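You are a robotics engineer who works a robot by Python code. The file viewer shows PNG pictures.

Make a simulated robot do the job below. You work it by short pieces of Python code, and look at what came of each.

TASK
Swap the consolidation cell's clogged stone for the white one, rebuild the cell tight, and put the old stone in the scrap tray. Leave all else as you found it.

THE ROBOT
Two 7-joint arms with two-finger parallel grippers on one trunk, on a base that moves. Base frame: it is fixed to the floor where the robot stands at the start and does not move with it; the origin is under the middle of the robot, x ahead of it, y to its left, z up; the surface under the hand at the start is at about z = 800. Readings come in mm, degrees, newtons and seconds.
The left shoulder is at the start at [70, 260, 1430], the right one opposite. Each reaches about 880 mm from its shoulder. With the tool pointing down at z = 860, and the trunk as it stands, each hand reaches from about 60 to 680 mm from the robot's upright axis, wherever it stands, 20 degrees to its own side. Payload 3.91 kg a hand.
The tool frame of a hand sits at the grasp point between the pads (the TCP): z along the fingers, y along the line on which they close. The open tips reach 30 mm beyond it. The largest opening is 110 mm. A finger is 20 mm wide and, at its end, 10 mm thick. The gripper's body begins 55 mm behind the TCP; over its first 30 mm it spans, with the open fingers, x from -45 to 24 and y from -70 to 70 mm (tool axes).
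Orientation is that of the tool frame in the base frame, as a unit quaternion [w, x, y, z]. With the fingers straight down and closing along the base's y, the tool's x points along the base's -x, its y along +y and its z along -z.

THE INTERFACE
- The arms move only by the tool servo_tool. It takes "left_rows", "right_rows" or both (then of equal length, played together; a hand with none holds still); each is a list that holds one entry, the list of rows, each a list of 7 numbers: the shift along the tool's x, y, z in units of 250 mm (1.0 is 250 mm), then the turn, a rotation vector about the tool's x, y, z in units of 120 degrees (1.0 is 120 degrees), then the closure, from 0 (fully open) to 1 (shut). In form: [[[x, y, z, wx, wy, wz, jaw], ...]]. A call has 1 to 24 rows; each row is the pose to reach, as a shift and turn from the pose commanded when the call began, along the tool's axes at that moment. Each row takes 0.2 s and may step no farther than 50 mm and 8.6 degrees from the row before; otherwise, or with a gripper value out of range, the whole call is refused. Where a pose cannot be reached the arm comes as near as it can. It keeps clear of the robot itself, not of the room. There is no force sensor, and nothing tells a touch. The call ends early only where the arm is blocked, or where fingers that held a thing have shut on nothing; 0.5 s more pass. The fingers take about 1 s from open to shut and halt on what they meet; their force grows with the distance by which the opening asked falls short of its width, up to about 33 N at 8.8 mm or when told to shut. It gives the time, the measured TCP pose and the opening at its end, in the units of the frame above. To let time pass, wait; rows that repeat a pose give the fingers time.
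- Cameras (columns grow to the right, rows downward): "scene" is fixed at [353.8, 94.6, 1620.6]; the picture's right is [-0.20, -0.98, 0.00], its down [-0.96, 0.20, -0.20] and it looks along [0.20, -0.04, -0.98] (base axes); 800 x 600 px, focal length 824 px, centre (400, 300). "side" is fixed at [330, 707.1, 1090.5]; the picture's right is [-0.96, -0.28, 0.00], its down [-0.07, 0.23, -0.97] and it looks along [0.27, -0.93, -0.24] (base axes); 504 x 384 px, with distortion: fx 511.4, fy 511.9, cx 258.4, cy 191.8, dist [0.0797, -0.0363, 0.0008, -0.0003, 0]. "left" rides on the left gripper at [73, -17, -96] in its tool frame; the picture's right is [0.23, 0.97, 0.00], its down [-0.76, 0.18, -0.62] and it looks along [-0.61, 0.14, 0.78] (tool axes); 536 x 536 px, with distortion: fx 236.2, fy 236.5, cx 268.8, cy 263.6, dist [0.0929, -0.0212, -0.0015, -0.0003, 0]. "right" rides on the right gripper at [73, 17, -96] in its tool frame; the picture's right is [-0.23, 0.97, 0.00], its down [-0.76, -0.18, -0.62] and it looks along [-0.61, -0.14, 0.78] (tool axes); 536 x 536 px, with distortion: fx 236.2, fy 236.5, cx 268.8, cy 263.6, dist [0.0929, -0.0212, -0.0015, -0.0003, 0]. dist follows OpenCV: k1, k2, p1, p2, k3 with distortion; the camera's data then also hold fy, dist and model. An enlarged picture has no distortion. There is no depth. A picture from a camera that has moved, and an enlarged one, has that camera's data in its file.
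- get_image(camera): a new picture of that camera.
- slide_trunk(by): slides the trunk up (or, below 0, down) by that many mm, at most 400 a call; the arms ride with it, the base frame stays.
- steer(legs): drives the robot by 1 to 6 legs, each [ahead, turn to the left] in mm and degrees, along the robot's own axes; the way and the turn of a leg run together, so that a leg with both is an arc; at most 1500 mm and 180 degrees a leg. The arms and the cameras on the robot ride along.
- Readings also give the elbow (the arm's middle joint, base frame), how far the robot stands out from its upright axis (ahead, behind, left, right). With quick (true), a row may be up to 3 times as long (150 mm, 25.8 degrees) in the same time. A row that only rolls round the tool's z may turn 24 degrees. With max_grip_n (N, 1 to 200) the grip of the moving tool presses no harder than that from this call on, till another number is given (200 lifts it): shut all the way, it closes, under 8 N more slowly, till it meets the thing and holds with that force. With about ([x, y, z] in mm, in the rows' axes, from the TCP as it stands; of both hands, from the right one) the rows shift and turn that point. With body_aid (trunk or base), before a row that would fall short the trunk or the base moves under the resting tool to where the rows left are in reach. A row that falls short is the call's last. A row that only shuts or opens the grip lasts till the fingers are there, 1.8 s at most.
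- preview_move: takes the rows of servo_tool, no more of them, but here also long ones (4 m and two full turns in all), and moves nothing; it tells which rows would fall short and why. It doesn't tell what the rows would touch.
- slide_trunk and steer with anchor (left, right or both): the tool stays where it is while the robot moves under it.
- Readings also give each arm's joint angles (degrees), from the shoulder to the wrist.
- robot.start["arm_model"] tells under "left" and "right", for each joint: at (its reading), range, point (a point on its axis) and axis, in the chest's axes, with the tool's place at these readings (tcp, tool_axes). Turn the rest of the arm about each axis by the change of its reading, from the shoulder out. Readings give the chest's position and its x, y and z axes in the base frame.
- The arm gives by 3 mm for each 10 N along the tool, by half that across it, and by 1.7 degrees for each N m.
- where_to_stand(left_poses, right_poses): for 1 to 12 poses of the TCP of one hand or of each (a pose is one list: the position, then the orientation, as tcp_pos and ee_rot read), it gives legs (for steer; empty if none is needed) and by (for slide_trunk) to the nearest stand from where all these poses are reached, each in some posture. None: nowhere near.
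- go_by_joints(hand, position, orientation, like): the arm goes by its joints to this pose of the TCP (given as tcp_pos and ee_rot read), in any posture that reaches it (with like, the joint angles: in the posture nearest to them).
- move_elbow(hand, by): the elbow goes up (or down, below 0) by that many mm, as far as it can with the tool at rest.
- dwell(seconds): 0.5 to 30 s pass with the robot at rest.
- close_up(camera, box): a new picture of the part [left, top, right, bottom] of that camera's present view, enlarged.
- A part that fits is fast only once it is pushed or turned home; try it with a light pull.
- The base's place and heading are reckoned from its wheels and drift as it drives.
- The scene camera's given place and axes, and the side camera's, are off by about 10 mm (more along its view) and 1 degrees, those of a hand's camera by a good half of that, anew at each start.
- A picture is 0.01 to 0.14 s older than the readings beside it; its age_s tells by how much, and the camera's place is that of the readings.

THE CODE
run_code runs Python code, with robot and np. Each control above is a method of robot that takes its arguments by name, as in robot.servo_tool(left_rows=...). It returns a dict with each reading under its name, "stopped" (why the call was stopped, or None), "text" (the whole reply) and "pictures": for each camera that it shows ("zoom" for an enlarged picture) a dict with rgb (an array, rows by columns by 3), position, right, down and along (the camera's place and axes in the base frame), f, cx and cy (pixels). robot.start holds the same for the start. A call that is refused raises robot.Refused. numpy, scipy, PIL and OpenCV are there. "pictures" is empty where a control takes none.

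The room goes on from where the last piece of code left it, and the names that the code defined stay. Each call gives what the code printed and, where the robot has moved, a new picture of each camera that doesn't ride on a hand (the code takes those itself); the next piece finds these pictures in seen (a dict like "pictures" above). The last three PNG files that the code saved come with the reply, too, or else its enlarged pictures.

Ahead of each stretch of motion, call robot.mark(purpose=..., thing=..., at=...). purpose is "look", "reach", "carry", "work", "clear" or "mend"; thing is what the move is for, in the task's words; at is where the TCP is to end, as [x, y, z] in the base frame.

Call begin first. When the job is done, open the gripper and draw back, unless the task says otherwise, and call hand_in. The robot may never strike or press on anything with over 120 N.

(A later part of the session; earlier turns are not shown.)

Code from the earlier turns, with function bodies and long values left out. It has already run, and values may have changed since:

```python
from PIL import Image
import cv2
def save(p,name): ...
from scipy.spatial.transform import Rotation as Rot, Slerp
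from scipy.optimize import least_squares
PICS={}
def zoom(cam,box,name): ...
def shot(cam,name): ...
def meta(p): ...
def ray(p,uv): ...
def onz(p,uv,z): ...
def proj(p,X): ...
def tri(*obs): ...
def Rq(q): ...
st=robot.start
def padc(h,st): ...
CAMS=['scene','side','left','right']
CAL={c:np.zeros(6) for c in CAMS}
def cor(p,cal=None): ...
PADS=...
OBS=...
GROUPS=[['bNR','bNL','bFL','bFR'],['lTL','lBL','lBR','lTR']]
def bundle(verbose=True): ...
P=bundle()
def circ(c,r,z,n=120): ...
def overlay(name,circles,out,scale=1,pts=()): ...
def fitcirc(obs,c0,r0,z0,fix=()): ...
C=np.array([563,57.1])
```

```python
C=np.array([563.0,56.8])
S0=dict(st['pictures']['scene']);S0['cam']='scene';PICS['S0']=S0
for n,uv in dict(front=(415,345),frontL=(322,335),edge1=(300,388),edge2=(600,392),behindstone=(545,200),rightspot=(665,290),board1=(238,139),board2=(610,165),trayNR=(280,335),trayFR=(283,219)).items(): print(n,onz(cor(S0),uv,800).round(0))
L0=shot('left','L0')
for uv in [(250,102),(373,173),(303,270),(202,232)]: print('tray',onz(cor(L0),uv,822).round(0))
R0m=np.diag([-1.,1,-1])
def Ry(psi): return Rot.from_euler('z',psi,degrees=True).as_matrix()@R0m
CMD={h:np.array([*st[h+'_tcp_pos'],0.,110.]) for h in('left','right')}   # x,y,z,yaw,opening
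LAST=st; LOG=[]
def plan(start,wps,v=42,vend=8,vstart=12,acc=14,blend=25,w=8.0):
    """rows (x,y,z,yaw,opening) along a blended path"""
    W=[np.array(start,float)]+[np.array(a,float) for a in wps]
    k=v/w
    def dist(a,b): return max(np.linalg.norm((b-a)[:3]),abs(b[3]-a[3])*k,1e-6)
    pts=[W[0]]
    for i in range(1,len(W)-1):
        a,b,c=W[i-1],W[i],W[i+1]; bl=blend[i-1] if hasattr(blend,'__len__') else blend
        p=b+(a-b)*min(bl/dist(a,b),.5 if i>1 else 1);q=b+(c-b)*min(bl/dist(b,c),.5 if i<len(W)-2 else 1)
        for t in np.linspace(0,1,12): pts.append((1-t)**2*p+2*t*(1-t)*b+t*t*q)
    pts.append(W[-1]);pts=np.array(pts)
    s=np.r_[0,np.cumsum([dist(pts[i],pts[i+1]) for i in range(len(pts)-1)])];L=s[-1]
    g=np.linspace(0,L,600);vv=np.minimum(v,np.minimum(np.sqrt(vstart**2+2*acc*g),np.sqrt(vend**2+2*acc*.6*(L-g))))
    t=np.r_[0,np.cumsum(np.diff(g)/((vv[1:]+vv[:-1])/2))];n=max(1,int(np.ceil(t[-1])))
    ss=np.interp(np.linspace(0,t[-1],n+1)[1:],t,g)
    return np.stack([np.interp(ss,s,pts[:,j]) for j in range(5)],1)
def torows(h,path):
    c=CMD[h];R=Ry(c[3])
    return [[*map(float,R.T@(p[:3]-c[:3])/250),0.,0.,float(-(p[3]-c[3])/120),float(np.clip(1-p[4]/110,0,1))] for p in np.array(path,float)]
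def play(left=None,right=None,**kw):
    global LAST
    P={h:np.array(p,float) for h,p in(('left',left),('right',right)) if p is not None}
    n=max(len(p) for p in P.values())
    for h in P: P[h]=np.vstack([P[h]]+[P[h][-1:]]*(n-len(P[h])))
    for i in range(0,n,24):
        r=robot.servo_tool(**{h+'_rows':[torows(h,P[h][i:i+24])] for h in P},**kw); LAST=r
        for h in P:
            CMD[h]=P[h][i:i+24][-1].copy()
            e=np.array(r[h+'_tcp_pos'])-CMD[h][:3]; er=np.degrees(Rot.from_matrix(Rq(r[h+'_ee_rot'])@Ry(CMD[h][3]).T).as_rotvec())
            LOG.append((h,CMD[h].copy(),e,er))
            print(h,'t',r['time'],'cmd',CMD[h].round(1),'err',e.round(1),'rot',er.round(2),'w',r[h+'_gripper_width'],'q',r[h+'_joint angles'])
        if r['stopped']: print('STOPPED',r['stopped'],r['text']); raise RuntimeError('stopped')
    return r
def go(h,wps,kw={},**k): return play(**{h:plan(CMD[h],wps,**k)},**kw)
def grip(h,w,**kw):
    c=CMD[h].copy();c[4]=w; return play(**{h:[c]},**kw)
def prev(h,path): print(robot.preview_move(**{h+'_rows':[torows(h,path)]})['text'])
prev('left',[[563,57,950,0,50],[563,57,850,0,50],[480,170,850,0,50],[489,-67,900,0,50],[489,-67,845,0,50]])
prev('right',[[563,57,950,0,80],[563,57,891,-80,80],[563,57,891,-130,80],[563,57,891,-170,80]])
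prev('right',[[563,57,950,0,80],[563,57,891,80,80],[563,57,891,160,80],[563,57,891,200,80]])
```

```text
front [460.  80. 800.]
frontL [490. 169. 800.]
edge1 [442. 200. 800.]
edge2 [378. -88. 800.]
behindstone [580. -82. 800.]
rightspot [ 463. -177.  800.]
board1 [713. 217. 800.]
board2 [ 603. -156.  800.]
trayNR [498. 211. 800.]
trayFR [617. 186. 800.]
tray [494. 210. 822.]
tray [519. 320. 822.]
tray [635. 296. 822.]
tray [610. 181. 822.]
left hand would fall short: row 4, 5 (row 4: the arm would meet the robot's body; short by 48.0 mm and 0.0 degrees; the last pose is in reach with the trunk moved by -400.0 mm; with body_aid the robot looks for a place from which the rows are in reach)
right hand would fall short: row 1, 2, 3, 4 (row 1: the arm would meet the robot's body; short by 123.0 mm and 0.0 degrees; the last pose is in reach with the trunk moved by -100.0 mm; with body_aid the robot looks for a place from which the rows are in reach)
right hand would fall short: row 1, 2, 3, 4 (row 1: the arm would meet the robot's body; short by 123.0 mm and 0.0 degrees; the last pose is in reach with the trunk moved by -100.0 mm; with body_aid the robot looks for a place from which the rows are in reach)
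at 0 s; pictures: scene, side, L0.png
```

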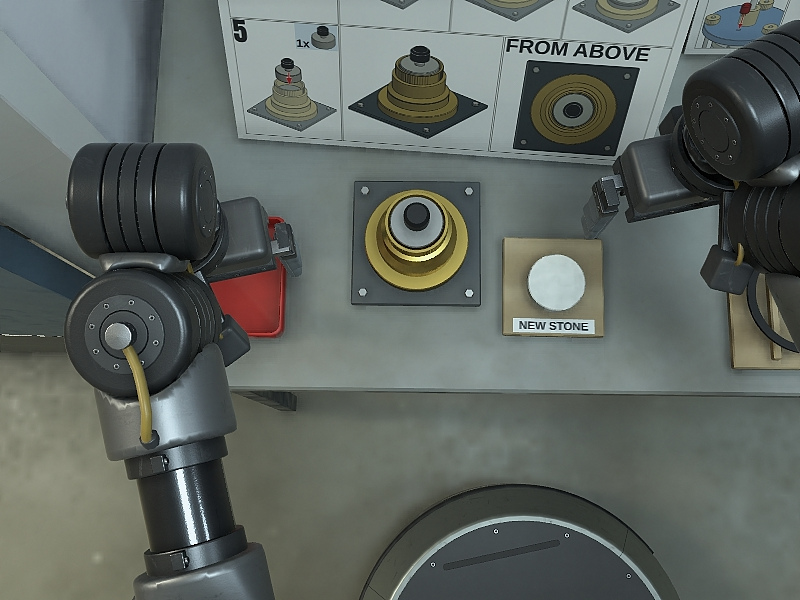

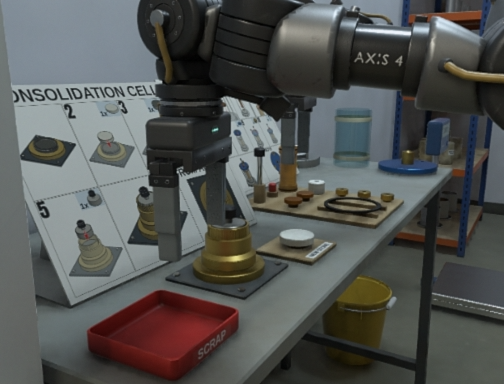

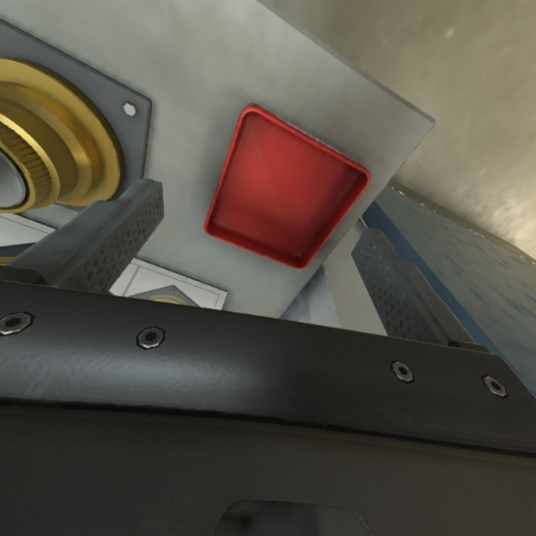

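```python
q0=[0,0,1,0]
print(robot.where_to_stand(left_poses=[[563,57,950]+q0,[563,57,850]+q0,[489,-67,845]+q0,[489,-67,900]+q0,[565,252,840]+q0,[460,80,840]+q0])['text'])
print(robot.where_to_stand(right_poses=[[563,57,980]+q0,[563,57,850]+q0,[489,-67,845]+q0,[463,-177,870]+q0])['text'])
for h,path in [('right',[[489,-67,900,0,80],[489,-67,845,0,80],[489,-67,900,0,80],[520,-20,900,0,80],[540,20,900,0,80],[563,57,900,0,80],[563,57,850,0,80]]),
  ('right',[[530,-100,950,0,80],[545,-60,950,0,80],[555,-30,950,0,80],[563,0,950,0,80],[563,30,950,0,80],[563,57,950,0,80]]),
  ('left',[[563,57,900,0,80],[540,20,900,0,80],[520,-10,900,0,80],[500,-40,900,0,80],[489,-67,900,0,80]])]:
    r=robot.preview_move(**{h+'_rows':[torows(h,path)]}); print({k:v for k,v in r.items() if k!='pictures'})
```

```text
legs: [[0.0, -15.0]]
by: -100.0
legs: [[0.0, 63.4], [167.7, 0.0], [0.0, -63.4]]
by: -100.0
{'stopped': None, 'text': "right hand would fall short: row 4, 5, 6, 7 (row 4: the arm would meet the robot's body; short by 52.0 mm and 0.0 degrees; the last pose is in reach with the trunk moved by -150.0 mm; with body_aid the robot looks for a place from which the rows are in reach)", 'right hand would fall short': "row 4, 5, 6, 7 (row 4: the arm would meet the robot's body; short by 52.0 mm and 0.0 degrees; the last pose is in reach with the trunk moved by -150.0 mm; with body_aid the robot looks for a place from which the rows are in reach)"}
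{'stopped': None, 'text': "right hand would fall short: row 3, 4, 5, 6 (row 3: the arm would meet the robot's body; short by 23.0 mm and 0.0 degrees; the last pose is in reach with the trunk moved by -50.0 mm; with body_aid the robot looks for a place from which the rows are in reach)", 'right hand would fall short': "row 3, 4, 5, 6 (row 3: the arm would meet the robot's body; short by 23.0 mm and 0.0 degrees; the last pose is in reach with the trunk moved by -50.0 mm; with body_aid the robot looks for a place from which the rows are in reach)"}
{'stopped': None, 'text': "left hand would fall short: row 4, 5 (row 4: the arm would meet the robot's body; short by 23.0 mm and 0.0 degrees; the last pose is in reach with the trunk moved by -350.0 mm; with body_aid the robot looks for a place from which the rows are in reach)", 'left hand would fall short': "row 4, 5 (row 4: the arm would meet the robot's body; short by 23.0 mm and 0.0 degrees; the last pose is in reach with the trunk moved by -350.0 mm; with body_aid the robot looks for a place from which the rows are in reach)"}
at 0 s; pictures: scene, side
```

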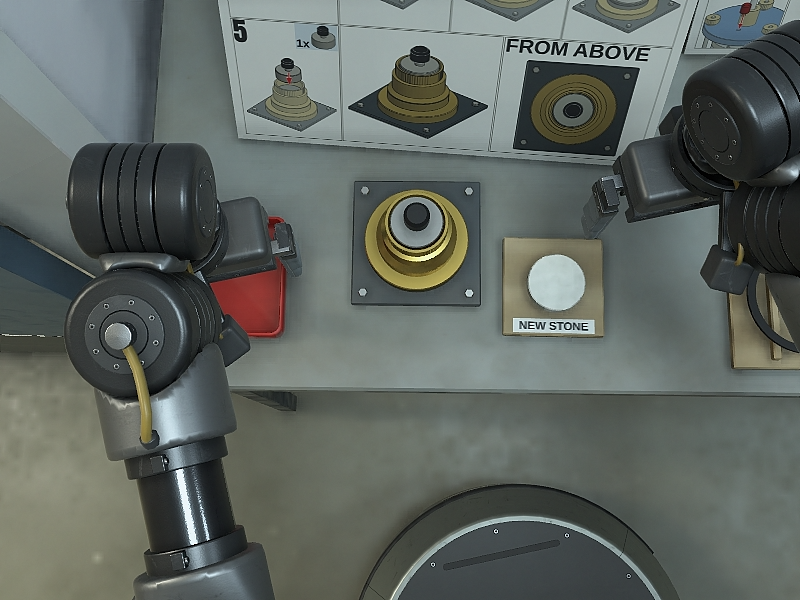

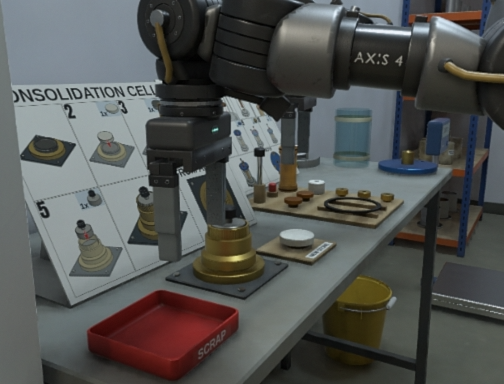

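```python
for h,pp in [('left',[563,57,950]),('left',[563,57,850]),('left',[489,-67,845]),('left',[489,-67,900]),('left',[460,80,835]),('left',[565,252,840]),('left',[563,-57,850]),('left',[563,-57,900]),('right',[563,57,850]),('right',[563,57,890]),('right',[563,57,970]),('right',[489,67,845]),('right',[489,-67,845]),('right',[563,0,850]),('right',[563,-57,850])]:
    print(h,pp,robot.where_to_stand(**{h+'_poses':[pp+q0]})['text'].replace('\n',' '))
AM=st['arm_model']
def fk(h,q,chest=np.array([0,0,1430.])):
    m=AM[h];R=np.eye(3);t=np.zeros(3);pts=[]
    for i in range(7):
        p=np.array(m['point'][i]);a=np.array(m['axis'][i]);Ri=Rot.from_rotvec(a/np.linalg.norm(a)*np.radians(q[i]-m['at'][i])).as_matrix()
        pts.append(R@p+t+chest); t=t+R@(p-Ri@p);R=R@Ri
    return R@np.array(m['tcp'])+t+chest,R@np.array(m['tool_axes']).T,pts
def ik(h,pos,yaw,q2,chest=np.array([0,0,1430.])):
    m=AM[h];lo,hi=np.array(m['range']).T
    def f(q):
        p,R,_=fk(h,q,chest);return np.r_[p-pos,200*Rot.from_matrix(R@Ry(yaw).T).as_rotvec(),.05*(q[1]-q2)]
    s=least_squares(f,m['at'],bounds=(lo,hi));return s.x.round(0),round(np.linalg.norm(s.fun[:6]),1),fk(h,s.x,chest)[2][3].round(0)
for q2 in(-20,-10,0,10,20):
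    print('R cell',ik('right',[563,57,850],0,q2)); print('L stone',ik('left',[489,-67,845],0,q2))
```

```text
left [563, 57, 950] legs: [[75.0, 0.0]] by: 0.0
left [563, 57, 850] legs: [[75.0, 0.0]] by: -100.0
left [489, -67, 845] legs: [[0.0, -15.0]] by: -100.0
left [489, -67, 900] legs: [[0.0, -45.0], [106.1, 0.0], [0.0, 45.0]] by: 0.0
left [460, 80, 835] legs: [] by: -100.0
left [565, 252, 840] legs: [] by: -200.0
left [563, -57, 850] legs: [[0.0, -15.0]] by: -200.0
left [563, -57, 900] legs: [[0.0, -45.0], [106.1, 0.0], [0.0, 45.0]] by: -100.0
right [563, 57, 850] legs: [[0.0, 15.0]] by: -200.0
right [563, 57, 890] legs: [[0.0, 45.0], [106.1, 0.0], [0.0, -45.0]] by: -100.0
right [563, 57, 970] legs: [[75.0, 0.0]] by: -100.0
right [489, 67, 845] legs: [[0.0, 15.0]] by: -100.0
right [489, -67, 845] legs: [] by: -100.0
right [563, 0, 850] legs: [[0.0, 45.0], [106.1, 0.0], [0.0, -45.0]] by: -100.0
right [563, -57, 850] legs: [[75.0, 0.0]] by: -100.0
R cell (array([ 45., -23., -26.,  15.,  -8., -62.,  41.]), np.float64(11.5), array([ 333., -100., 1208.]))
L stone (array([ 28., -20., -33.,  44.,  -0., -77.,  38.]), np.float64(0.0), array([ 256.,  115., 1133.]))
R cell (array([ 45., -23., -26.,  15.,  -8., -62.,  41.]), np.float64(11.5), array([ 333., -100., 1208.]))
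L stone (array([ 37., -17., -41.,  34., -37., -69.,  78.]), np.float64(0.0), array([ 302.,  131., 1159.]))
R cell (array([ 45., -23., -26.,  15.,  -8., -62.,  41.]), np.float64(11.5), array([ 333., -100., 1208.]))
L stone (array([ 37., -17., -41.,  34., -37., -69.,  78.]), np.float64(0.0), array([ 302.,  131., 1159.]))
R cell (array([ 45., -23., -26.,  15.,  -8., -62.,  41.]), np.float64(11.5), array([ 333., -100., 1208.]))
L stone (array([ 37., -17., -41.,  34., -37., -69.,  78.]), np.float64(0.0), array([ 302.,  131., 1159.]))
R cell (array([ 45., -23., -26.,  15.,  -8., -62.,  41.]), np.float64(11.5), array([ 333., -100., 1208.]))
L stone (array([ 37., -17., -41.,  34., -37., -69.,  78.]), np.float64(0.0), array([ 302.,  131., 1159.]))
at 0 s; pictures: scene, side
```

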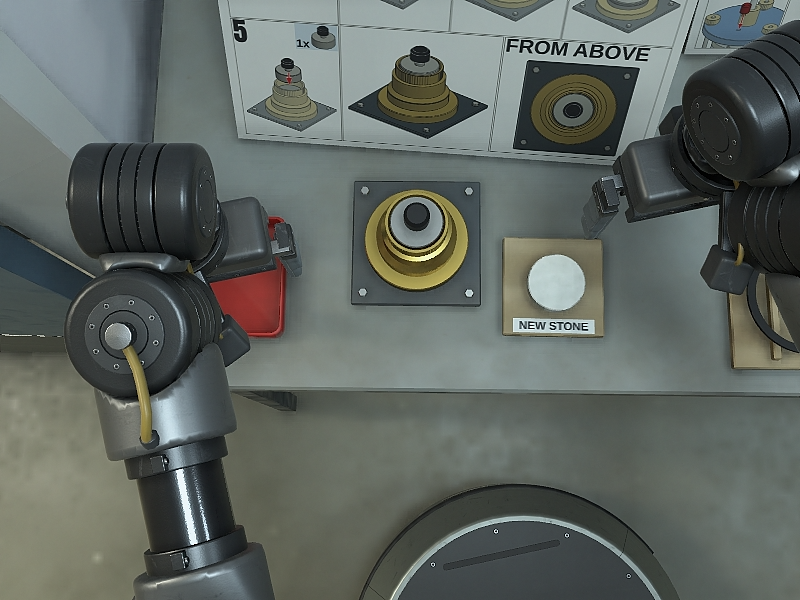

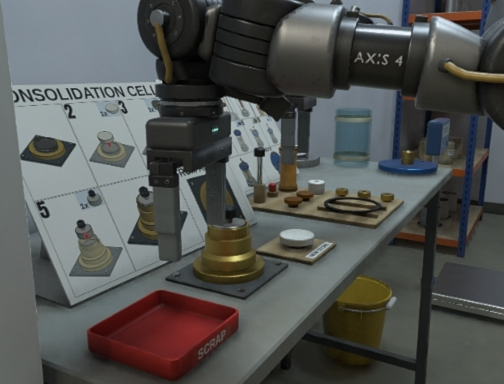

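```python
def ikm(h,pos,cz):
    m=AM[h];lo,hi=np.array(m['range']).T;chest=np.array([0,0,cz])
    def f(q):
        p,R,_=fk(h,q,chest);mg=np.minimum(q-lo,hi-q)[:6];return np.r_[p-pos,200*Rot.from_matrix(R@Ry(0).T).as_rotvec(),3/(mg+3)]
    s=least_squares(f,m['at'],bounds=(lo,hi));return s.x.round(0).tolist(),round(float(np.linalg.norm(s.fun[:6])),1),fk(h,s.x,chest)[2][3].round(0).tolist()
for cz in(1430,1370,1330,1280):
    print(cz)
    for h,pp in [('left',[536,232,942]),('right',[508,-141,969]),('left',[563,57,950]),('left',[563,57,850]),('left',[489,-67,845]),('left',[460,80,900]),('right',[563,57,850]),('right',[563,57,890]),('right',[563,57,950])]:
        print('  ',h,pp,ikm(h,pp,cz))
```

```text
1430
   left [536, 232, 942] ([20.0, -0.0, -6.0, 84.0, 8.0, -104.0, -2.0], 0.0, [230.0, 255.0, 1086.0])
   right [508, -141, 969] ([19.0, -4.0, -16.0, 91.0, 4.0, -110.0, 13.0], 0.0, [218.0, -224.0, 1082.0])
   left [563, 57, 950] ([29.0, -11.0, -21.0, 68.0, 6.0, -99.0, 18.0], 0.0, [276.0, 175.0, 1123.0])
   left [563, 57, 850] ([40.0, -7.0, -28.0, 35.0, -38.0, -70.0, 63.0], 0.0, [329.0, 198.0, 1160.0])
   left [489, -67, 845] ([36.0, -17.0, -41.0, 35.0, -36.0, -69.0, 76.0], 0.0, [300.0, 131.0, 1157.0])
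   left [460, 80, 900] ([13.0, -5.0, -30.0, 85.0, 17.0, -100.0, 13.0], 0.0, [183.0, 215.0, 1071.0])
   right [563, 57, 850] ([45.0, -23.0, -26.0, 15.0, -8.0, -62.0, 41.0], 11.5, [333.0, -100.0, 1208.0])
   right [563, 57, 890] ([46.0, -21.0, -28.0, 22.0, -21.0, -70.0, 54.0], 0.0, [339.0, -110.0, 1209.0])
   right [563, 57, 950] ([49.0, -18.0, -28.0, 31.0, -52.0, -77.0, 83.0], 0.0, [357.0, -127.0, 1220.0])
1370
   left [536, 232, 942] ([22.0, -1.0, -3.0, 92.0, 0.0, -114.0, 3.0], 0.1, [242.0, 250.0, 1032.0])
   right [508, -141, 969] ([20.0, -5.0, -14.0, 99.0, -0.0, -115.0, 15.0], 17.7, [224.0, -218.0, 1026.0])
   left [563, 57, 950] ([31.0, -11.0, -23.0, 76.0, 10.0, -109.0, 16.0], 0.0, [286.0, 177.0, 1069.0])
   left [563, 57, 850] ([38.0, -8.0, -18.0, 48.0, -56.0, -84.0, 74.0], 0.0, [323.0, 201.0, 1094.0])
   left [489, -67, 845] ([41.0, -16.0, -39.0, 42.0, -65.0, -74.0, 103.0], 0.0, [322.0, 138.0, 1114.0])
   left [460, 80, 900] ([14.0, -5.0, -26.0, 95.0, 4.0, -110.0, 22.0], 0.0, [189.0, 211.0, 1013.0])
   right [563, 57, 850] ([46.0, -19.0, -29.0, 27.0, -32.0, -74.0, 65.0], 0.0, [343.0, -120.0, 1146.0])
   right [563, 57, 890] ([49.0, -18.0, -28.0, 31.0, -52.0, -77.0, 83.0], 0.0, [357.0, -127.0, 1160.0])
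   right [563, 57, 950] ([37.0, -21.0, -26.0, 59.0, 2.0, -101.0, 31.0], 0.0, [302.0, -110.0, 1110.0])
1330
   left [536, 232, 942] ([22.0, -1.0, -3.0, 97.0, 0.0, -115.0, 3.0], 21.6, [243.0, 250.0, 992.0])
   right [508, -141, 969] ([20.0, -5.0, -14.0, 104.0, -0.0, -115.0, 15.0], 40.3, [225.0, -218.0, 986.0])
   left [563, 57, 950] ([32.0, -12.0, -19.0, 81.0, 0.0, -115.0, 22.0], 1.0, [292.0, 169.0, 1036.0])
   left [563, 57, 850] ([29.0, -11.0, -21.0, 68.0, 6.0, -99.0, 18.0], 0.0, [276.0, 175.0, 1023.0])
   left [489, -67, 845] ([25.0, -18.0, -35.0, 67.0, 3.0, -98.0, 36.0], 0.0, [244.0, 124.0, 1021.0])
   left [460, 80, 900] ([15.0, -7.0, -24.0, 100.0, 0.0, -115.0, 25.0], 6.9, [193.0, 203.0, 975.0])
   right [563, 57, 850] ([49.0, -18.0, -28.0, 31.0, -52.0, -77.0, 83.0], 0.0, [357.0, -127.0, 1120.0])
   right [563, 57, 890] ([55.0, -19.0, -29.0, 29.0, -70.0, -76.0, 100.0], 0.0, [375.0, -125.0, 1149.0])
   right [563, 57, 950] ([40.0, -21.0, -34.0, 62.0, 25.0, -108.0, 14.0], 0.0, [313.0, -109.0, 1081.0])
1280
   left [536, 232, 942] ([23.0, -1.0, -3.0, 103.0, 0.0, -115.0, 3.0], 49.5, [246.0, 250.0, 944.0])
   right [508, -141, 969] ([20.0, -5.0, -14.0, 110.0, -0.0, -115.0, 15.0], 67.5, [229.0, -217.0, 938.0])
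   left [563, 57, 950] ([34.0, -13.0, -18.0, 85.0, 0.0, -115.0, 22.0], 29.3, [297.0, 166.0, 991.0])
   left [563, 57, 850] ([31.0, -11.0, -24.0, 75.0, 14.0, -108.0, 13.0], 0.0, [285.0, 178.0, 978.0])
   left [489, -67, 845] ([29.0, -18.0, -43.0, 73.0, 27.0, -107.0, 20.0], 0.0, [259.0, 126.0, 980.0])
   left [460, 80, 900] ([15.0, -7.0, -24.0, 107.0, 0.0, -115.0, 25.0], 35.5, [192.0, 204.0, 925.0])
   right [563, 57, 850] ([37.0, -21.0, -24.0, 57.0, -7.0, -100.0, 38.0], 0.0, [303.0, -112.0, 1020.0])
   right [563, 57, 890] ([39.0, -21.0, -32.0, 62.0, 21.0, -106.0, 17.0], 0.0, [309.0, -109.0, 1028.0])
   right [563, 57, 950] ([42.0, -22.0, -29.0, 69.0, 12.0, -115.0, 25.0], 0.1, [320.0, -107.0, 1039.0])
at 0 s; pictures: none, as the robot has not moved
```

```python
robot.mark(purpose='reach',thing='loading cap of the cell',at=[563,56.8,912])
r=go('left',[[563,56.8,944,0,56]],v=40)
st1=r
print(r['text'])
shot('left','L1'); zoom('left',[130,40,400,310],'l1'); zoom('side',[185,170,275,260],'d3')
prev('right',[[530,-120,950,0,80],[530,-100,950,0,80],[545,-60,950,0,80],[555,-30,950,0,80]])
```

```text
left t 1.9 cmd [563.   56.8 944.    0.   56. ] err [ 0.4 -0.1  0.4] rot [ 0.11 -0.23  0.11] w 55.9 q [29.1, -11.3, -17.9, 67.0, -7.2, -98.0, 28.1]
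time: 1.9
left_tcp_pos: [563.4, 56.7, 944.4]
left_ee_rot: [0.002, -0.001, 1.0, 0.001]
left_gripper_width: 55.9
left_joint angles: [29.1, -11.3, -17.9, 67.0, -7.2, -98.0, 28.1]
left_elbow: [271.2, 177.0, 1124.0]
right_tcp_pos: [508.6, -140.9, 968.9]
right_ee_rot: [0.0, 0.0, 1.0, 0.0]
right_gripper_width: 109.8
right_joint angles: [18.4, -5.5, -13.1, 91.0, -2.9, -110.1, 16.9]
right_elbow: [216.0, -217.1, 1079.4]
left joints allow a turn about the tool's z of: [340.0, -90.0]
trunk travel left (down, up): [-940.0, 0.0]
robot x, y, heading: [-0.2, -2.6, 0.2]
stands out: [614.0, 284.0, 327.0, 323.0]
chest position: [1.4, 0.1, 1429.7]
chest axes: [[1.0, 0.0, -0.0002], [0.0, 1.0, 0.0001], [0.0002, -0.0001, 1.0]]
right hand would fall short: row 4 (row 4: the arm would meet the robot's body; short by 24.0 mm and 0.0 degrees; another posture of the arm reaches the last pose; with body_aid the robot looks for a place from which the rows are in reach)
at 2 s; pictures: scene, side, L1.png, l1.png, d3.png
```

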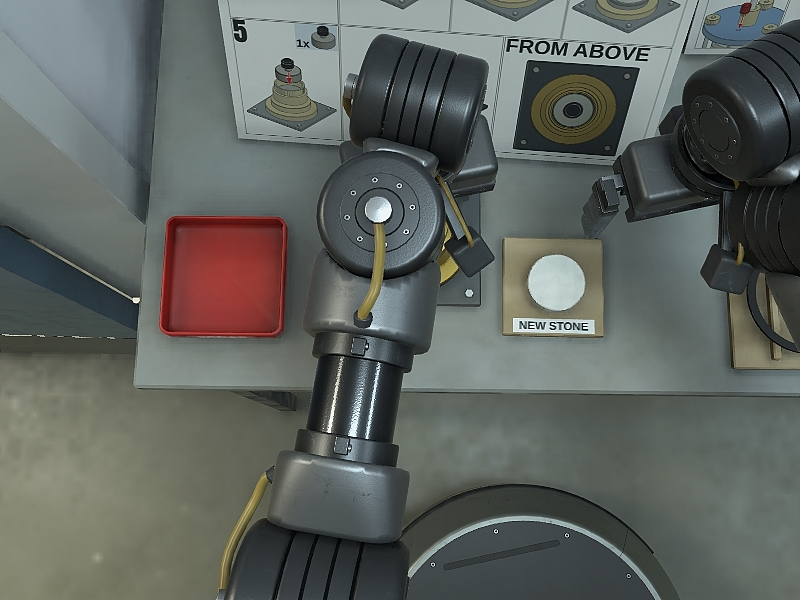

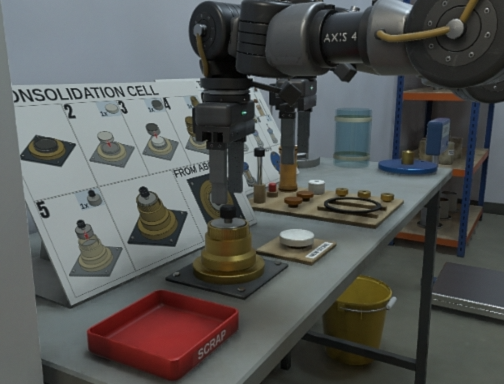

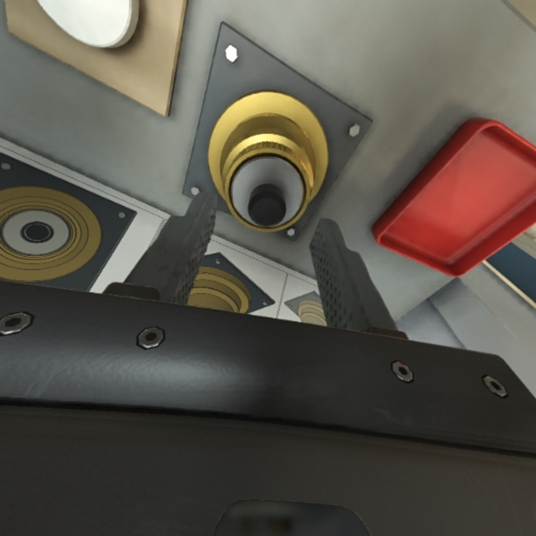

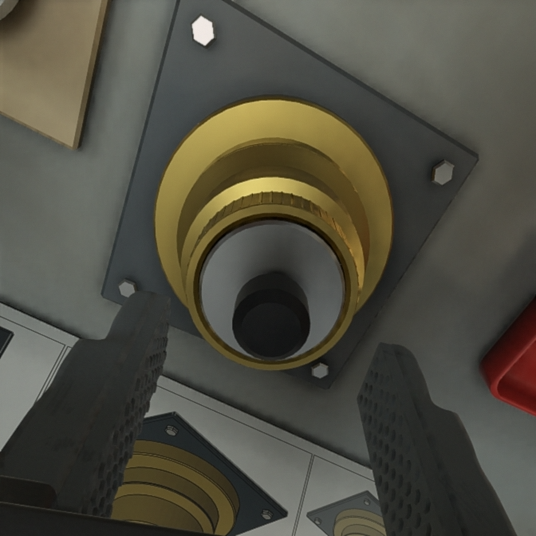

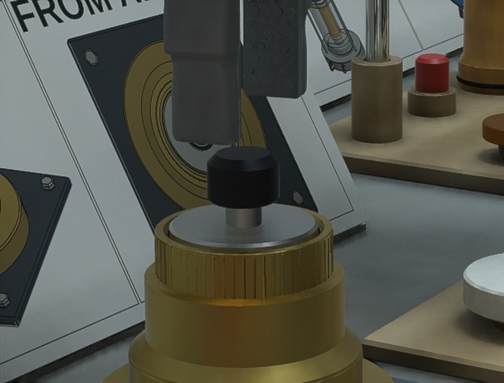

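```python
OBS['bNR'].append(('l1',(203,31)));OBS['bNL'].append(('l1',(444,173)));OBS['bFR'].append(('l1',(126,289)));OBS['bFL'].append(('l1',(320,371)))
PADS+=[('d3','left',st1,1,-1,(299,97),3),('d3','left',st1,-1,-1,(242,94),3),('d3','left',st1,1,1,(240,141),4),('l1','left',st1,1,-1,(171,297),2),('l1','left',st1,1,1,(380,342),2)]
P=bundle();print('centre',np.mean([P[k] for k in GROUPS[0]],0))
print('knurl top',fitcirc([('s0',[(128,205),(310,205),(219,119),(219,293)]),('d1',[(154,124),(333,121),(244,149)]),('l1',[(186,290),(359,290),(272,371),(272,204)])],C,29,875))
overlay('l1',[(C,29.7,874.6),(C,51.9,815.3),(C,12,897.5)],'a.png',2)
zoom('side',[125,90,215,165],'b3')
```

```text
lf1 left 1 -1 [ 5.5 -3.3]
lf1 left -1 -1 [1.7 1.6]
lf2 left 1 1 [ 3.2 -0.2]
lf2 left -1 1 [2.7 0.9]
rf1 right 1 -1 [0.1 0.9]
rf1 right -1 -1 [2.1 3. ]
rf2 right 1 1 [-2.5 -2.7]
rf2 right -1 1 [-2.6 -6.3]
df left 1 -1 [-4.2  1.8]
df left -1 -1 [1.1 1.2]
df left 1 1 [ 2.4 -3.3]
df2 right 1 -1 [1.3 1.8]
df2 right -1 -1 [2.4 0.6]
sf right 1 1 [6.9 3.6]
sf2 left 1 -1 [-3.4 -0.8]
d3 left 1 -1 [-2.2 -0.7]
d3 left -1 -1 [ 0.7 -1.9]
d3 left 1 1 [ 1.  -4.4]
l1 left 1 -1 [-2.8  1.3]
l1 left 1 1 [-5.2  0.8]
bNR s0 [-0.9 -0.3]
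bNR r0 [0.7 1.8]
bNR d1 [-0.2 -1.1]
bNR d2 [0.2 0.2]
bNR l1 [-0.6 -2.4]
bNL s0 [ 0.2 -0.2]
bNL l0 [1.2 0.4]
bNL d0 [0.5 0.5]
bNL sf2 [0.  0.1]
bNL l1 [-1.   0.1]
bFL s0 [0.3 0.4]
bFL d1 [-0.1  0.5]
bFL l1 [-0.2  1. ]
bFR s0 [-0.4  0.3]
bFR l1 [-1.   0.4]
lTL s0 [-0.1 -0.5]
lTL r0 [ 0.  -0.5]
lTL d2 [ 0.2 -0.2]
lBL s0 [ 0.4 -0.6]
lBL r0 [0.3 0.1]
lBL d2 [0.3 0.8]
lBR s0 [ 0.5 -0. ]
lBR r0 [ 0.4 -0.1]
lBR d2 [-0.2  0.5]
lTR s0 [-0.4  0.4]
lTR r0 [-0.7 -0.9]
lTR d2 [-0.7 -1.1]
scene [-0.55  7.45  4.76 -0.71 -1.54  0.19] [4.79 4.48 2.11 0.33 0.35 0.13]
side [ 4.71 -0.79 -7.42 -0.22 -0.33 -0.22] [2.41 2.11 3.28 0.16 0.18 0.2 ]
left [ 0.08  4.03 13.5   0.14 -0.04  0.03] [0.89 0.76 0.58 0.28 0.31 0.17]
right [ 5.96 -0.19 -0.58 -0.05  0.82  0.28] [0.86 0.87 0.71 0.3  0.28 0.16]
[ 9.76879567 29.96943838] 23.860099810297584
bNR [499.6  17.8 808.4] [0.5 0.6 0.8]
bNL [522.4 121.3 808.4] [0.6 0.6 0.8]
bFL [626.   98.7 808.4] [0.8 0.7 0.8]
bFR [603.1  -5.2 808.4] [0.7 0.7 0.8]
lTL [466.3 -19.5 807.6] [0.6 0.6 0.9]
lBL [452.7 -16.5 807.6] [0.6 0.6 0.9]
lBR [434.5 -94.3 807.6] [0.6 0.6 0.9]
lTR [448.  -97.4 807.6] [0.6 0.6 0.9]
centre [562.75202338  58.16268607 808.42567161]
knurl top (array([563.09,  57.77,  29.41, 875.42]), array([-0.9,  2.3, -0.3,  0.4,  0.9,  1.3,  0.2, -2.1,  0.6,  0.1, -1.9]))
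at 2 s; pictures: a.png, b3.png
```

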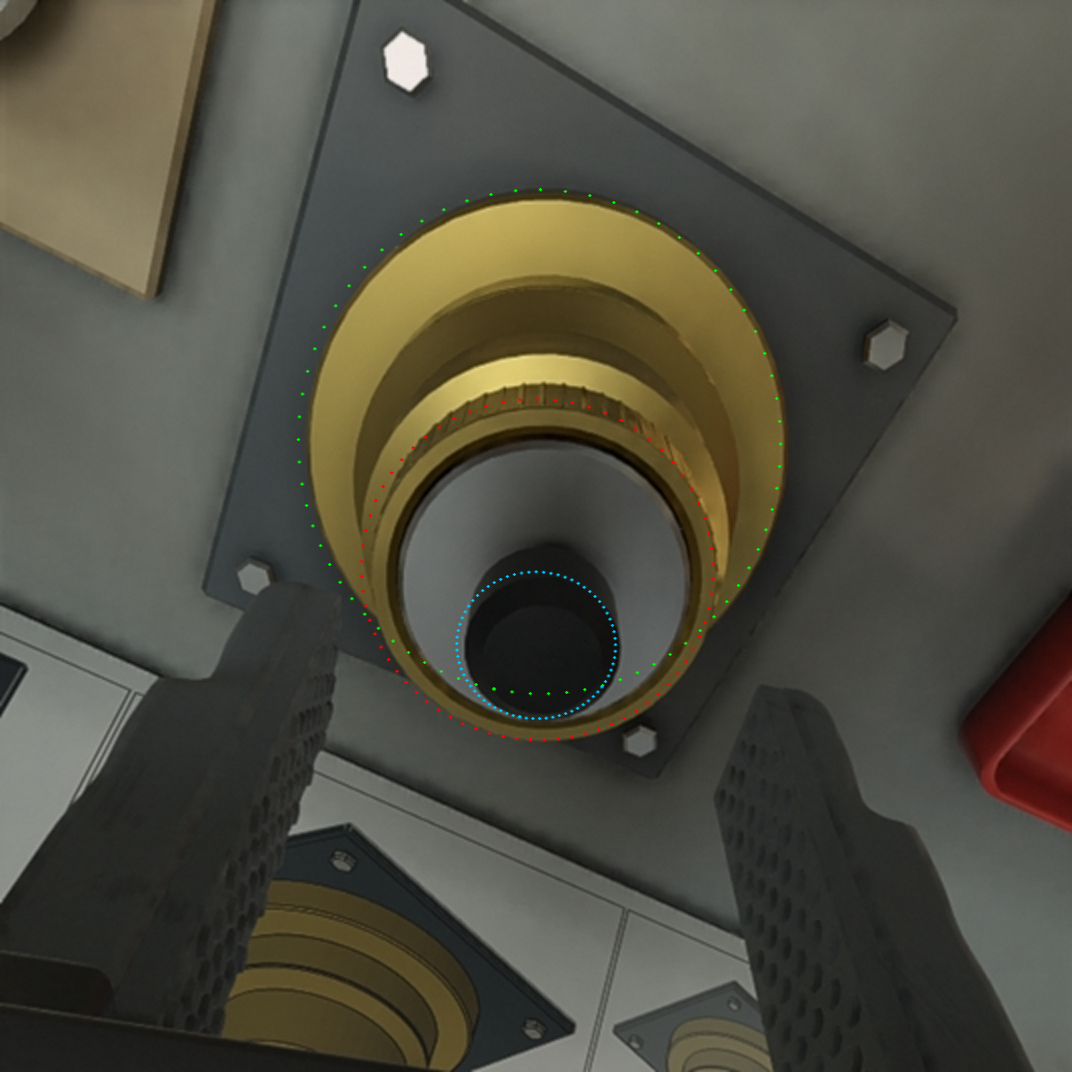

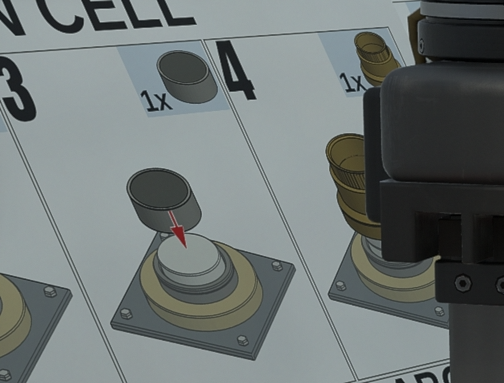

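```python
C=np.array([562.8,57.8])
go('left',[[*C,912,0,44]],v=20)
grip('left',0,max_grip_n=25)
zoom('side',[185,170,275,260],'d4');zoom('left',[130,80,400,350],'l4')
robot.mark(purpose='carry',thing='loading cap of the cell',at=[480,165,855])
go('left',[[*C,948,0,0]],v=14,vstart=4)
zoom('side',[185,170,275,260],'d5')
```

```text
left t 2.9 cmd [562.8  57.8 912.    0.   44. ] err [-0.3 -0.1  0.4] rot [ 0.23 -0.11  0.11] w 43.6 q [29.4, -10.9, -18.5, 60.7, -6.7, -91.9, 28.1]
left t 4.4 cmd [562.8  57.8 912.    0.    0. ] err [ 0.1 -0.2 -0.1] rot [ 0.11 -0.23  0.11] w 23.2 q [29.5, -10.9, -18.5, 60.5, -6.7, -91.8, 28.1]
left t 6.1 cmd [562.8  57.8 948.    0.    0. ] err [ 1.3  0.7 -2.1] rot [ 0.11 -0.23  0.11] w 23.2 q [29.2, -11.3, -17.7, 67.4, -6.9, -98.7, 27.8]
at 6 s; pictures: scene, side, d4.png, l4.png, d5.png
```

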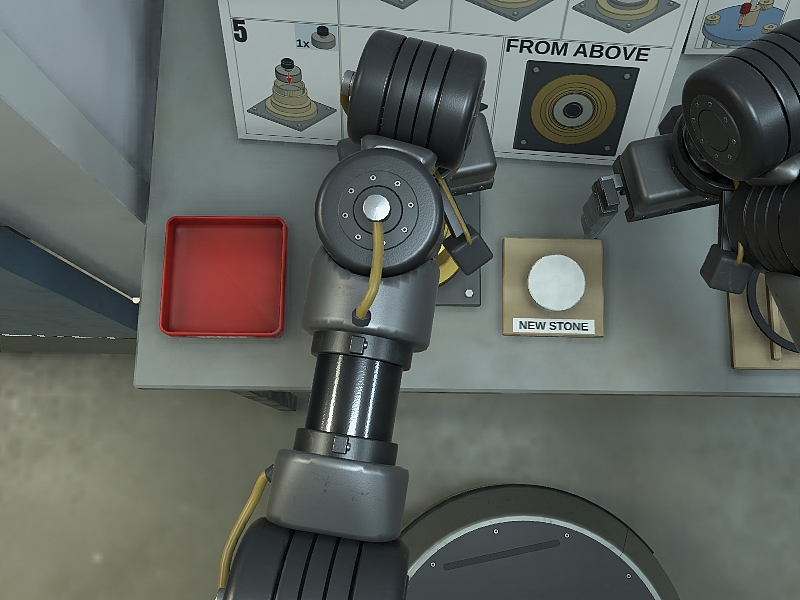

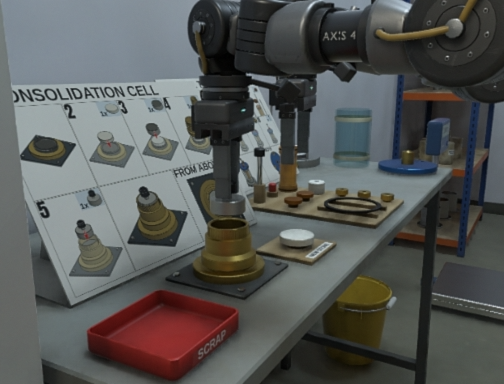

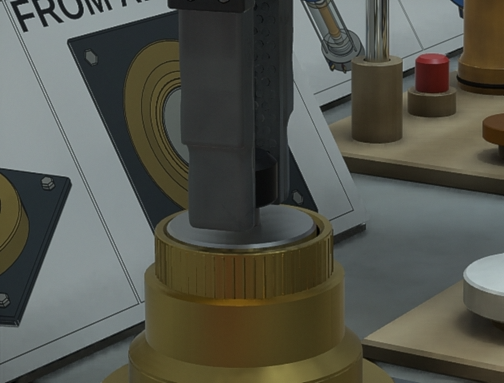

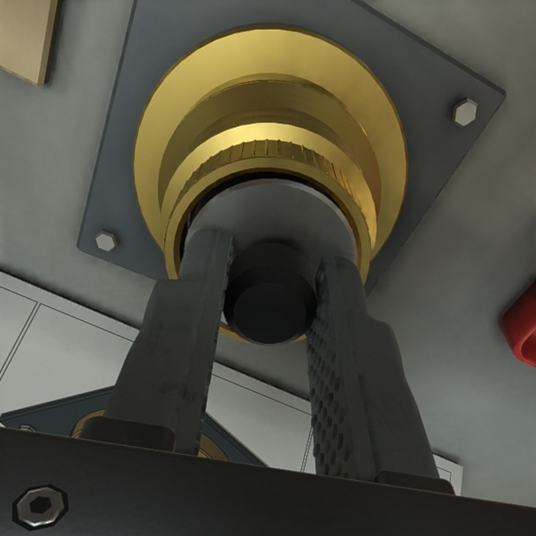

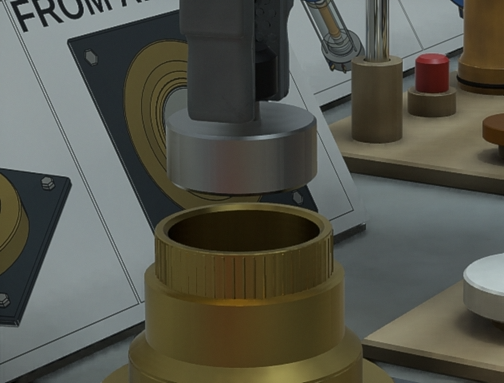

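```python
print('cap bottom',fitcirc([('d5',[(168,170),(317,170),(243,193)])],[564,58.3],25,892,fix=(1,)))
print('cap top',fitcirc([('d5',[(167,120),(317,120),(243,139)])],[564,58.3],25,910,fix=(1,)))
for path in ([[540,20,930,0,0],[520,-10,900,0,0],[500,-40,880,0,0],[489,-66,880,0,0],[489,-66,846,0,0]],
             [[563,20,930,0,0],[563,-10,930,0,0],[563,-40,930,0,0],[563,-70,930,0,0]],
             [[490,60,880,0,0],[490,20,846,0,0],[490,-10,846,0,0],[490,-40,846,0,0],[490,-66,846,0,0]],
             [[420,60,880,0,0],[420,20,846,0,0],[420,-10,846,0,0],[420,-40,846,0,0],[420,-66,846,0,0]],
             [[563,57,850,0,0],[565,252,870,0,0],[565,252,835,0,0]]):
    prev('left',path)
```

```text
cap bottom (array([563.11,  58.3 ,  24.84, 894.89]), array([0., 0., 0.]))
cap top (array([562.91,  58.3 ,  24.68, 912.77]), array([-0.,  0.,  0.]))
left hand would fall short: row 3, 4, 5 (row 3: the arm would meet the other arm; short by 21.0 mm and 0.0 degrees; the last pose is in reach with the trunk moved by -300.0 mm; with body_aid the robot looks for a place from which the rows are in reach)
left hand would fall short: row 4 (row 4: the arm would meet the robot's body; short by 20.0 mm and 0.0 degrees; the last pose is in reach with the trunk moved by -250.0 mm; with body_aid the robot looks for a place from which the rows are in reach)
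left hand would fall short: row 4, 5 (row 4: the arm would meet the other arm; short by 20.0 mm and 0.0 degrees; the last pose is in reach with the trunk moved by -300.0 mm; with body_aid the robot looks for a place from which the rows are in reach)
left hand would fall short: row 3 (row 3: the arm would meet the robot's body; short by 31.0 mm and 0.0 degrees; another posture of the arm reaches the last pose; with body_aid the robot looks for a place from which the rows are in reach)
every row is in reach
at 6 s; pictures: scene, side
```

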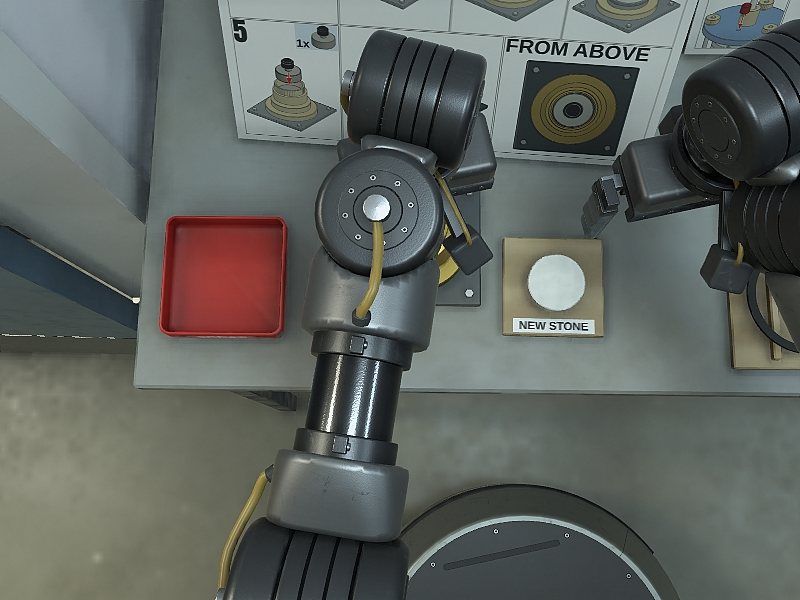

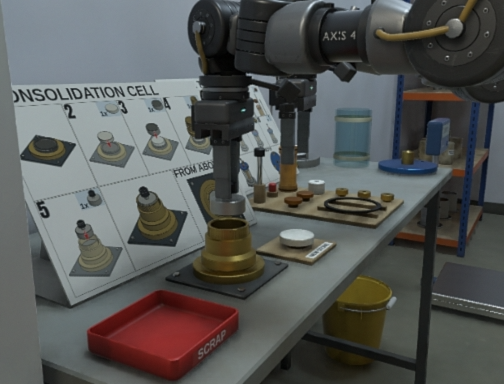

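```python
U=(P['bNL']+P['bFL']-P['bNR']-P['bFR'])[:2];U/=np.linalg.norm(U);V=np.array([U[1],-U[0]]);print(U,V,np.degrees(np.arctan2(V[1],V[0])))
def uv_(X): d=np.array(X[:2])-C; return np.array([d@U,d@V]).round(1)
def xy(u,v): return C+u*U+v*V
for n,uv,z in [('trayR1',(288,230),822),('trayR2',(285,325),822),('trayN',(225,337),822),('trayF',(225,216),822),('trayL',(162,275),822),('plateL',(353,240),805),('plateN',(415,305),803),('edge',(320,388),801),('stoneboard',(503,336),803),('poster',(320,145),801)]:
    print(n,uv_(onz(cor(S0),uv,z)))
prev('left',[[*C,948,a,0] for a in(40,80,100,120,140,160)])
prev('left',[[*C,948,a,0] for a in(-60,-120,-180,-200,-220,-260)])
prev('left',[[*xy(97,-10),930,-102,0],[*xy(97,-10),852,-102,0]])
```

```text
[0.21529061 0.97655003] [ 0.97655003 -0.21529061] -12.43257753063283
trayR1 [128.6   6.5]
trayR2 [127.5 -89.8]
trayN [ 185.9 -102.4]
trayF [192.9  20.5]
trayL [252.4 -40.9]
plateL [64.8  1.3]
plateN [  0.9 -64.9]
edge [  93.7 -149. ]
stoneboard [-86.8 -95.2]
poster [102.5 104.9]
every row is in reach
every row is in reach
every row is in reach
at 6 s; pictures: scene, side
```

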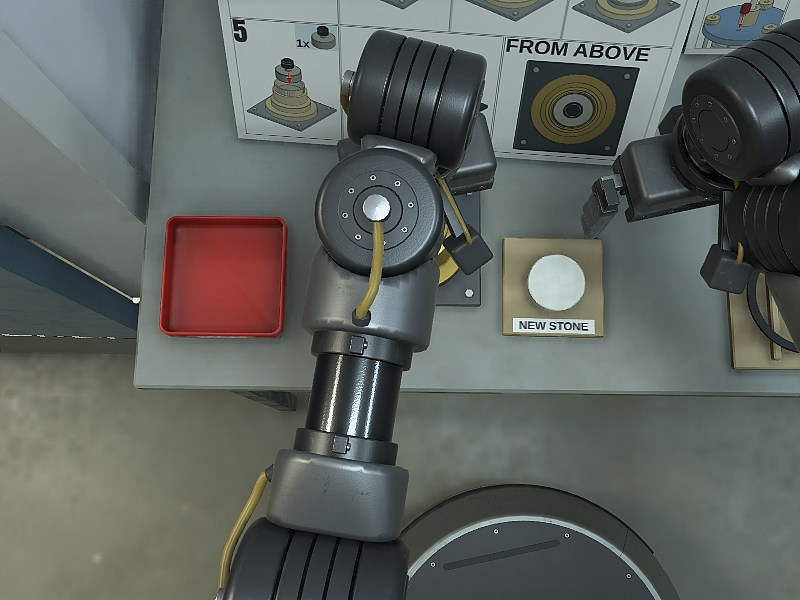

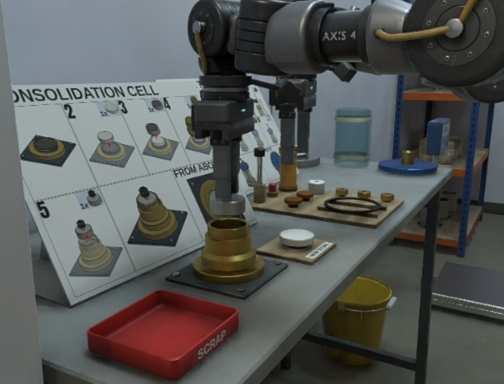

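```python
CAP=xy(96.5,-10)
robot.mark(purpose='carry',thing='loading cap of the cell',at=[*CAP,852])
go('left',[[*CAP,935,-85,0],[*CAP,875,-102.4,0],[*CAP,852.5,-102.4,0]],v=30,vend=3,blend=[35,10])
zoom('side',[150,220,260,304],'d6');zoom('left',[100,60,440,400],'l6')
```

```text
left t 9.7 cmd [ 573.8  154.2  852.5 -102.4    0. ] err [-0.4 -0.9  0.8] rot [-0.09 -0.07  0.22] w 23.2 q [35.2, 0.7, -17.2, 45.0, -43.2, -74.7, -46.2]
at 10 s; pictures: scene, side, d6.png, l6.png
```

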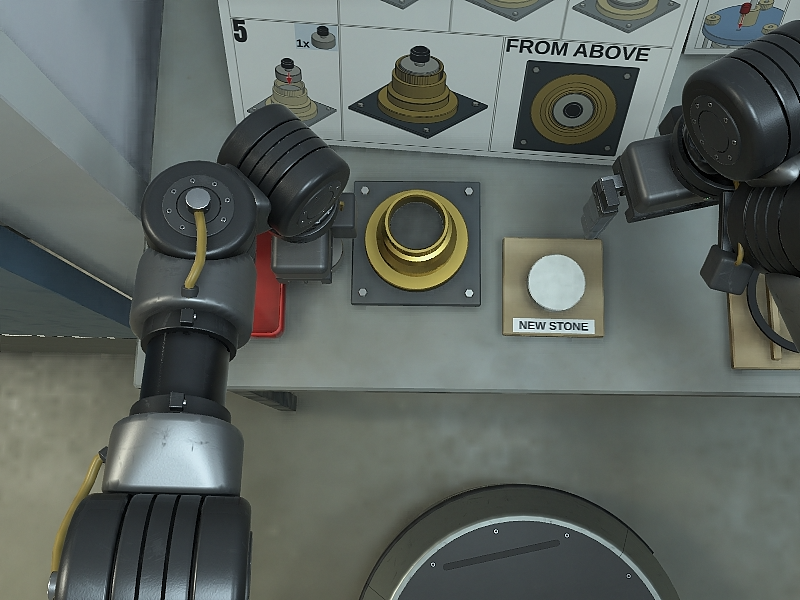

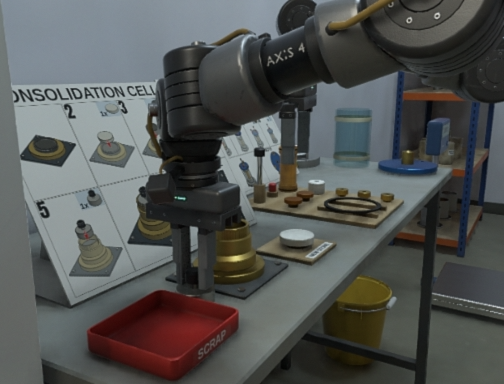

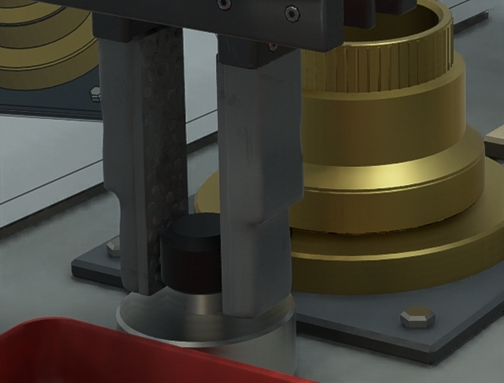

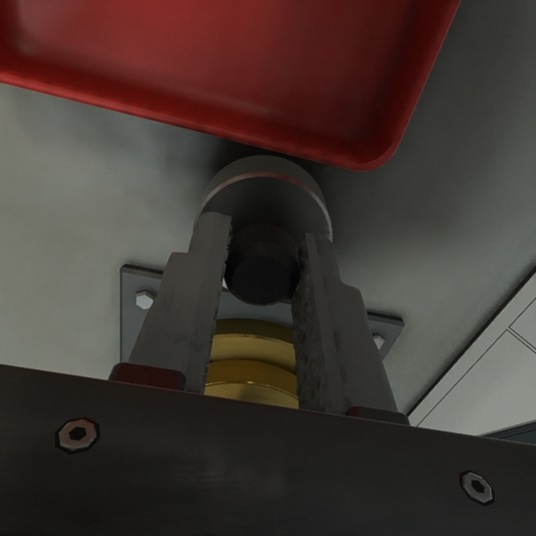

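```python
zoom('scene',[350,175,483,275],'s7')
play(left=[[*CAP,851,-102.4,0]])
robot.mark(purpose='clear',thing='loading cap of the cell',at=[*CAP,935])
grip('left',46)
go('left',[[*CAP,880,-102.4,50],[*CAP,935,-125,84]],v=35)
zoom('scene',[270,200,403,300],'s8');zoom('side',[230,130,430,280],'d8')
print(LAST['text'])
```

```text
left t 10.2 cmd [ 573.8  154.2  851.  -102.4    0. ] err [-0.4 -0.9  2.3] rot [-0.09 -0.07  0.22] w 23.2 q [35.3, 0.7, -17.3, 44.7, -43.0, -74.5, -46.3]
left t 11.2 cmd [ 573.8  154.2  851.  -102.4   46. ] err [0.1 0.8 0.5] rot [0.   0.   0.22] w 46.3 q [35.4, 0.7, -17.7, 44.3, -42.6, -74.0, -46.5]
left t 12.7 cmd [ 573.8  154.2  935.  -125.    84. ] err [ 0.9 -2.1  0.9] rot [-0.2  -0.11 -0.08] w 84.5 q [36.6, -4.0, 1.5, 54.7, -72.6, -94.1, -51.2]
time: 12.7
left_tcp_pos: [574.7, 152.1, 935.9]
left_ee_rot: [0.002, 0.887, 0.461, 0.0]
left_gripper_width: 84.5
left_joint angles: [36.6, -4.0, 1.5, 54.7, -72.6, -94.1, -51.2]
left_elbow: [319.3, 232.3, 1146.6]
right_tcp_pos: [508.6, -140.9, 968.9]
right_ee_rot: [0.0, 0.0, 1.0, 0.0]
right_gripper_width: 109.8
right_joint angles: [18.4, -5.5, -13.1, 91.0, -2.9, -110.2, 16.9]
right_elbow: [216.0, -217.1, 1079.4]
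left joints allow a turn about the tool's z of: [140.0, -360.0]
trunk travel left (down, up): [-940.0, 0.0]
robot x, y, heading: [-0.2, -2.6, 0.2]
stands out: [634.0, 284.0, 323.0, 323.0]
chest position: [-0.0, 0.6, 1430.5]
chest axes: [[1.0, 0.0, -0.0001], [0.0, 1.0, 0.0001], [0.0001, -0.0001, 1.0]]
at 13 s; pictures: scene, side, s7.png, s8.png, d8.png
```

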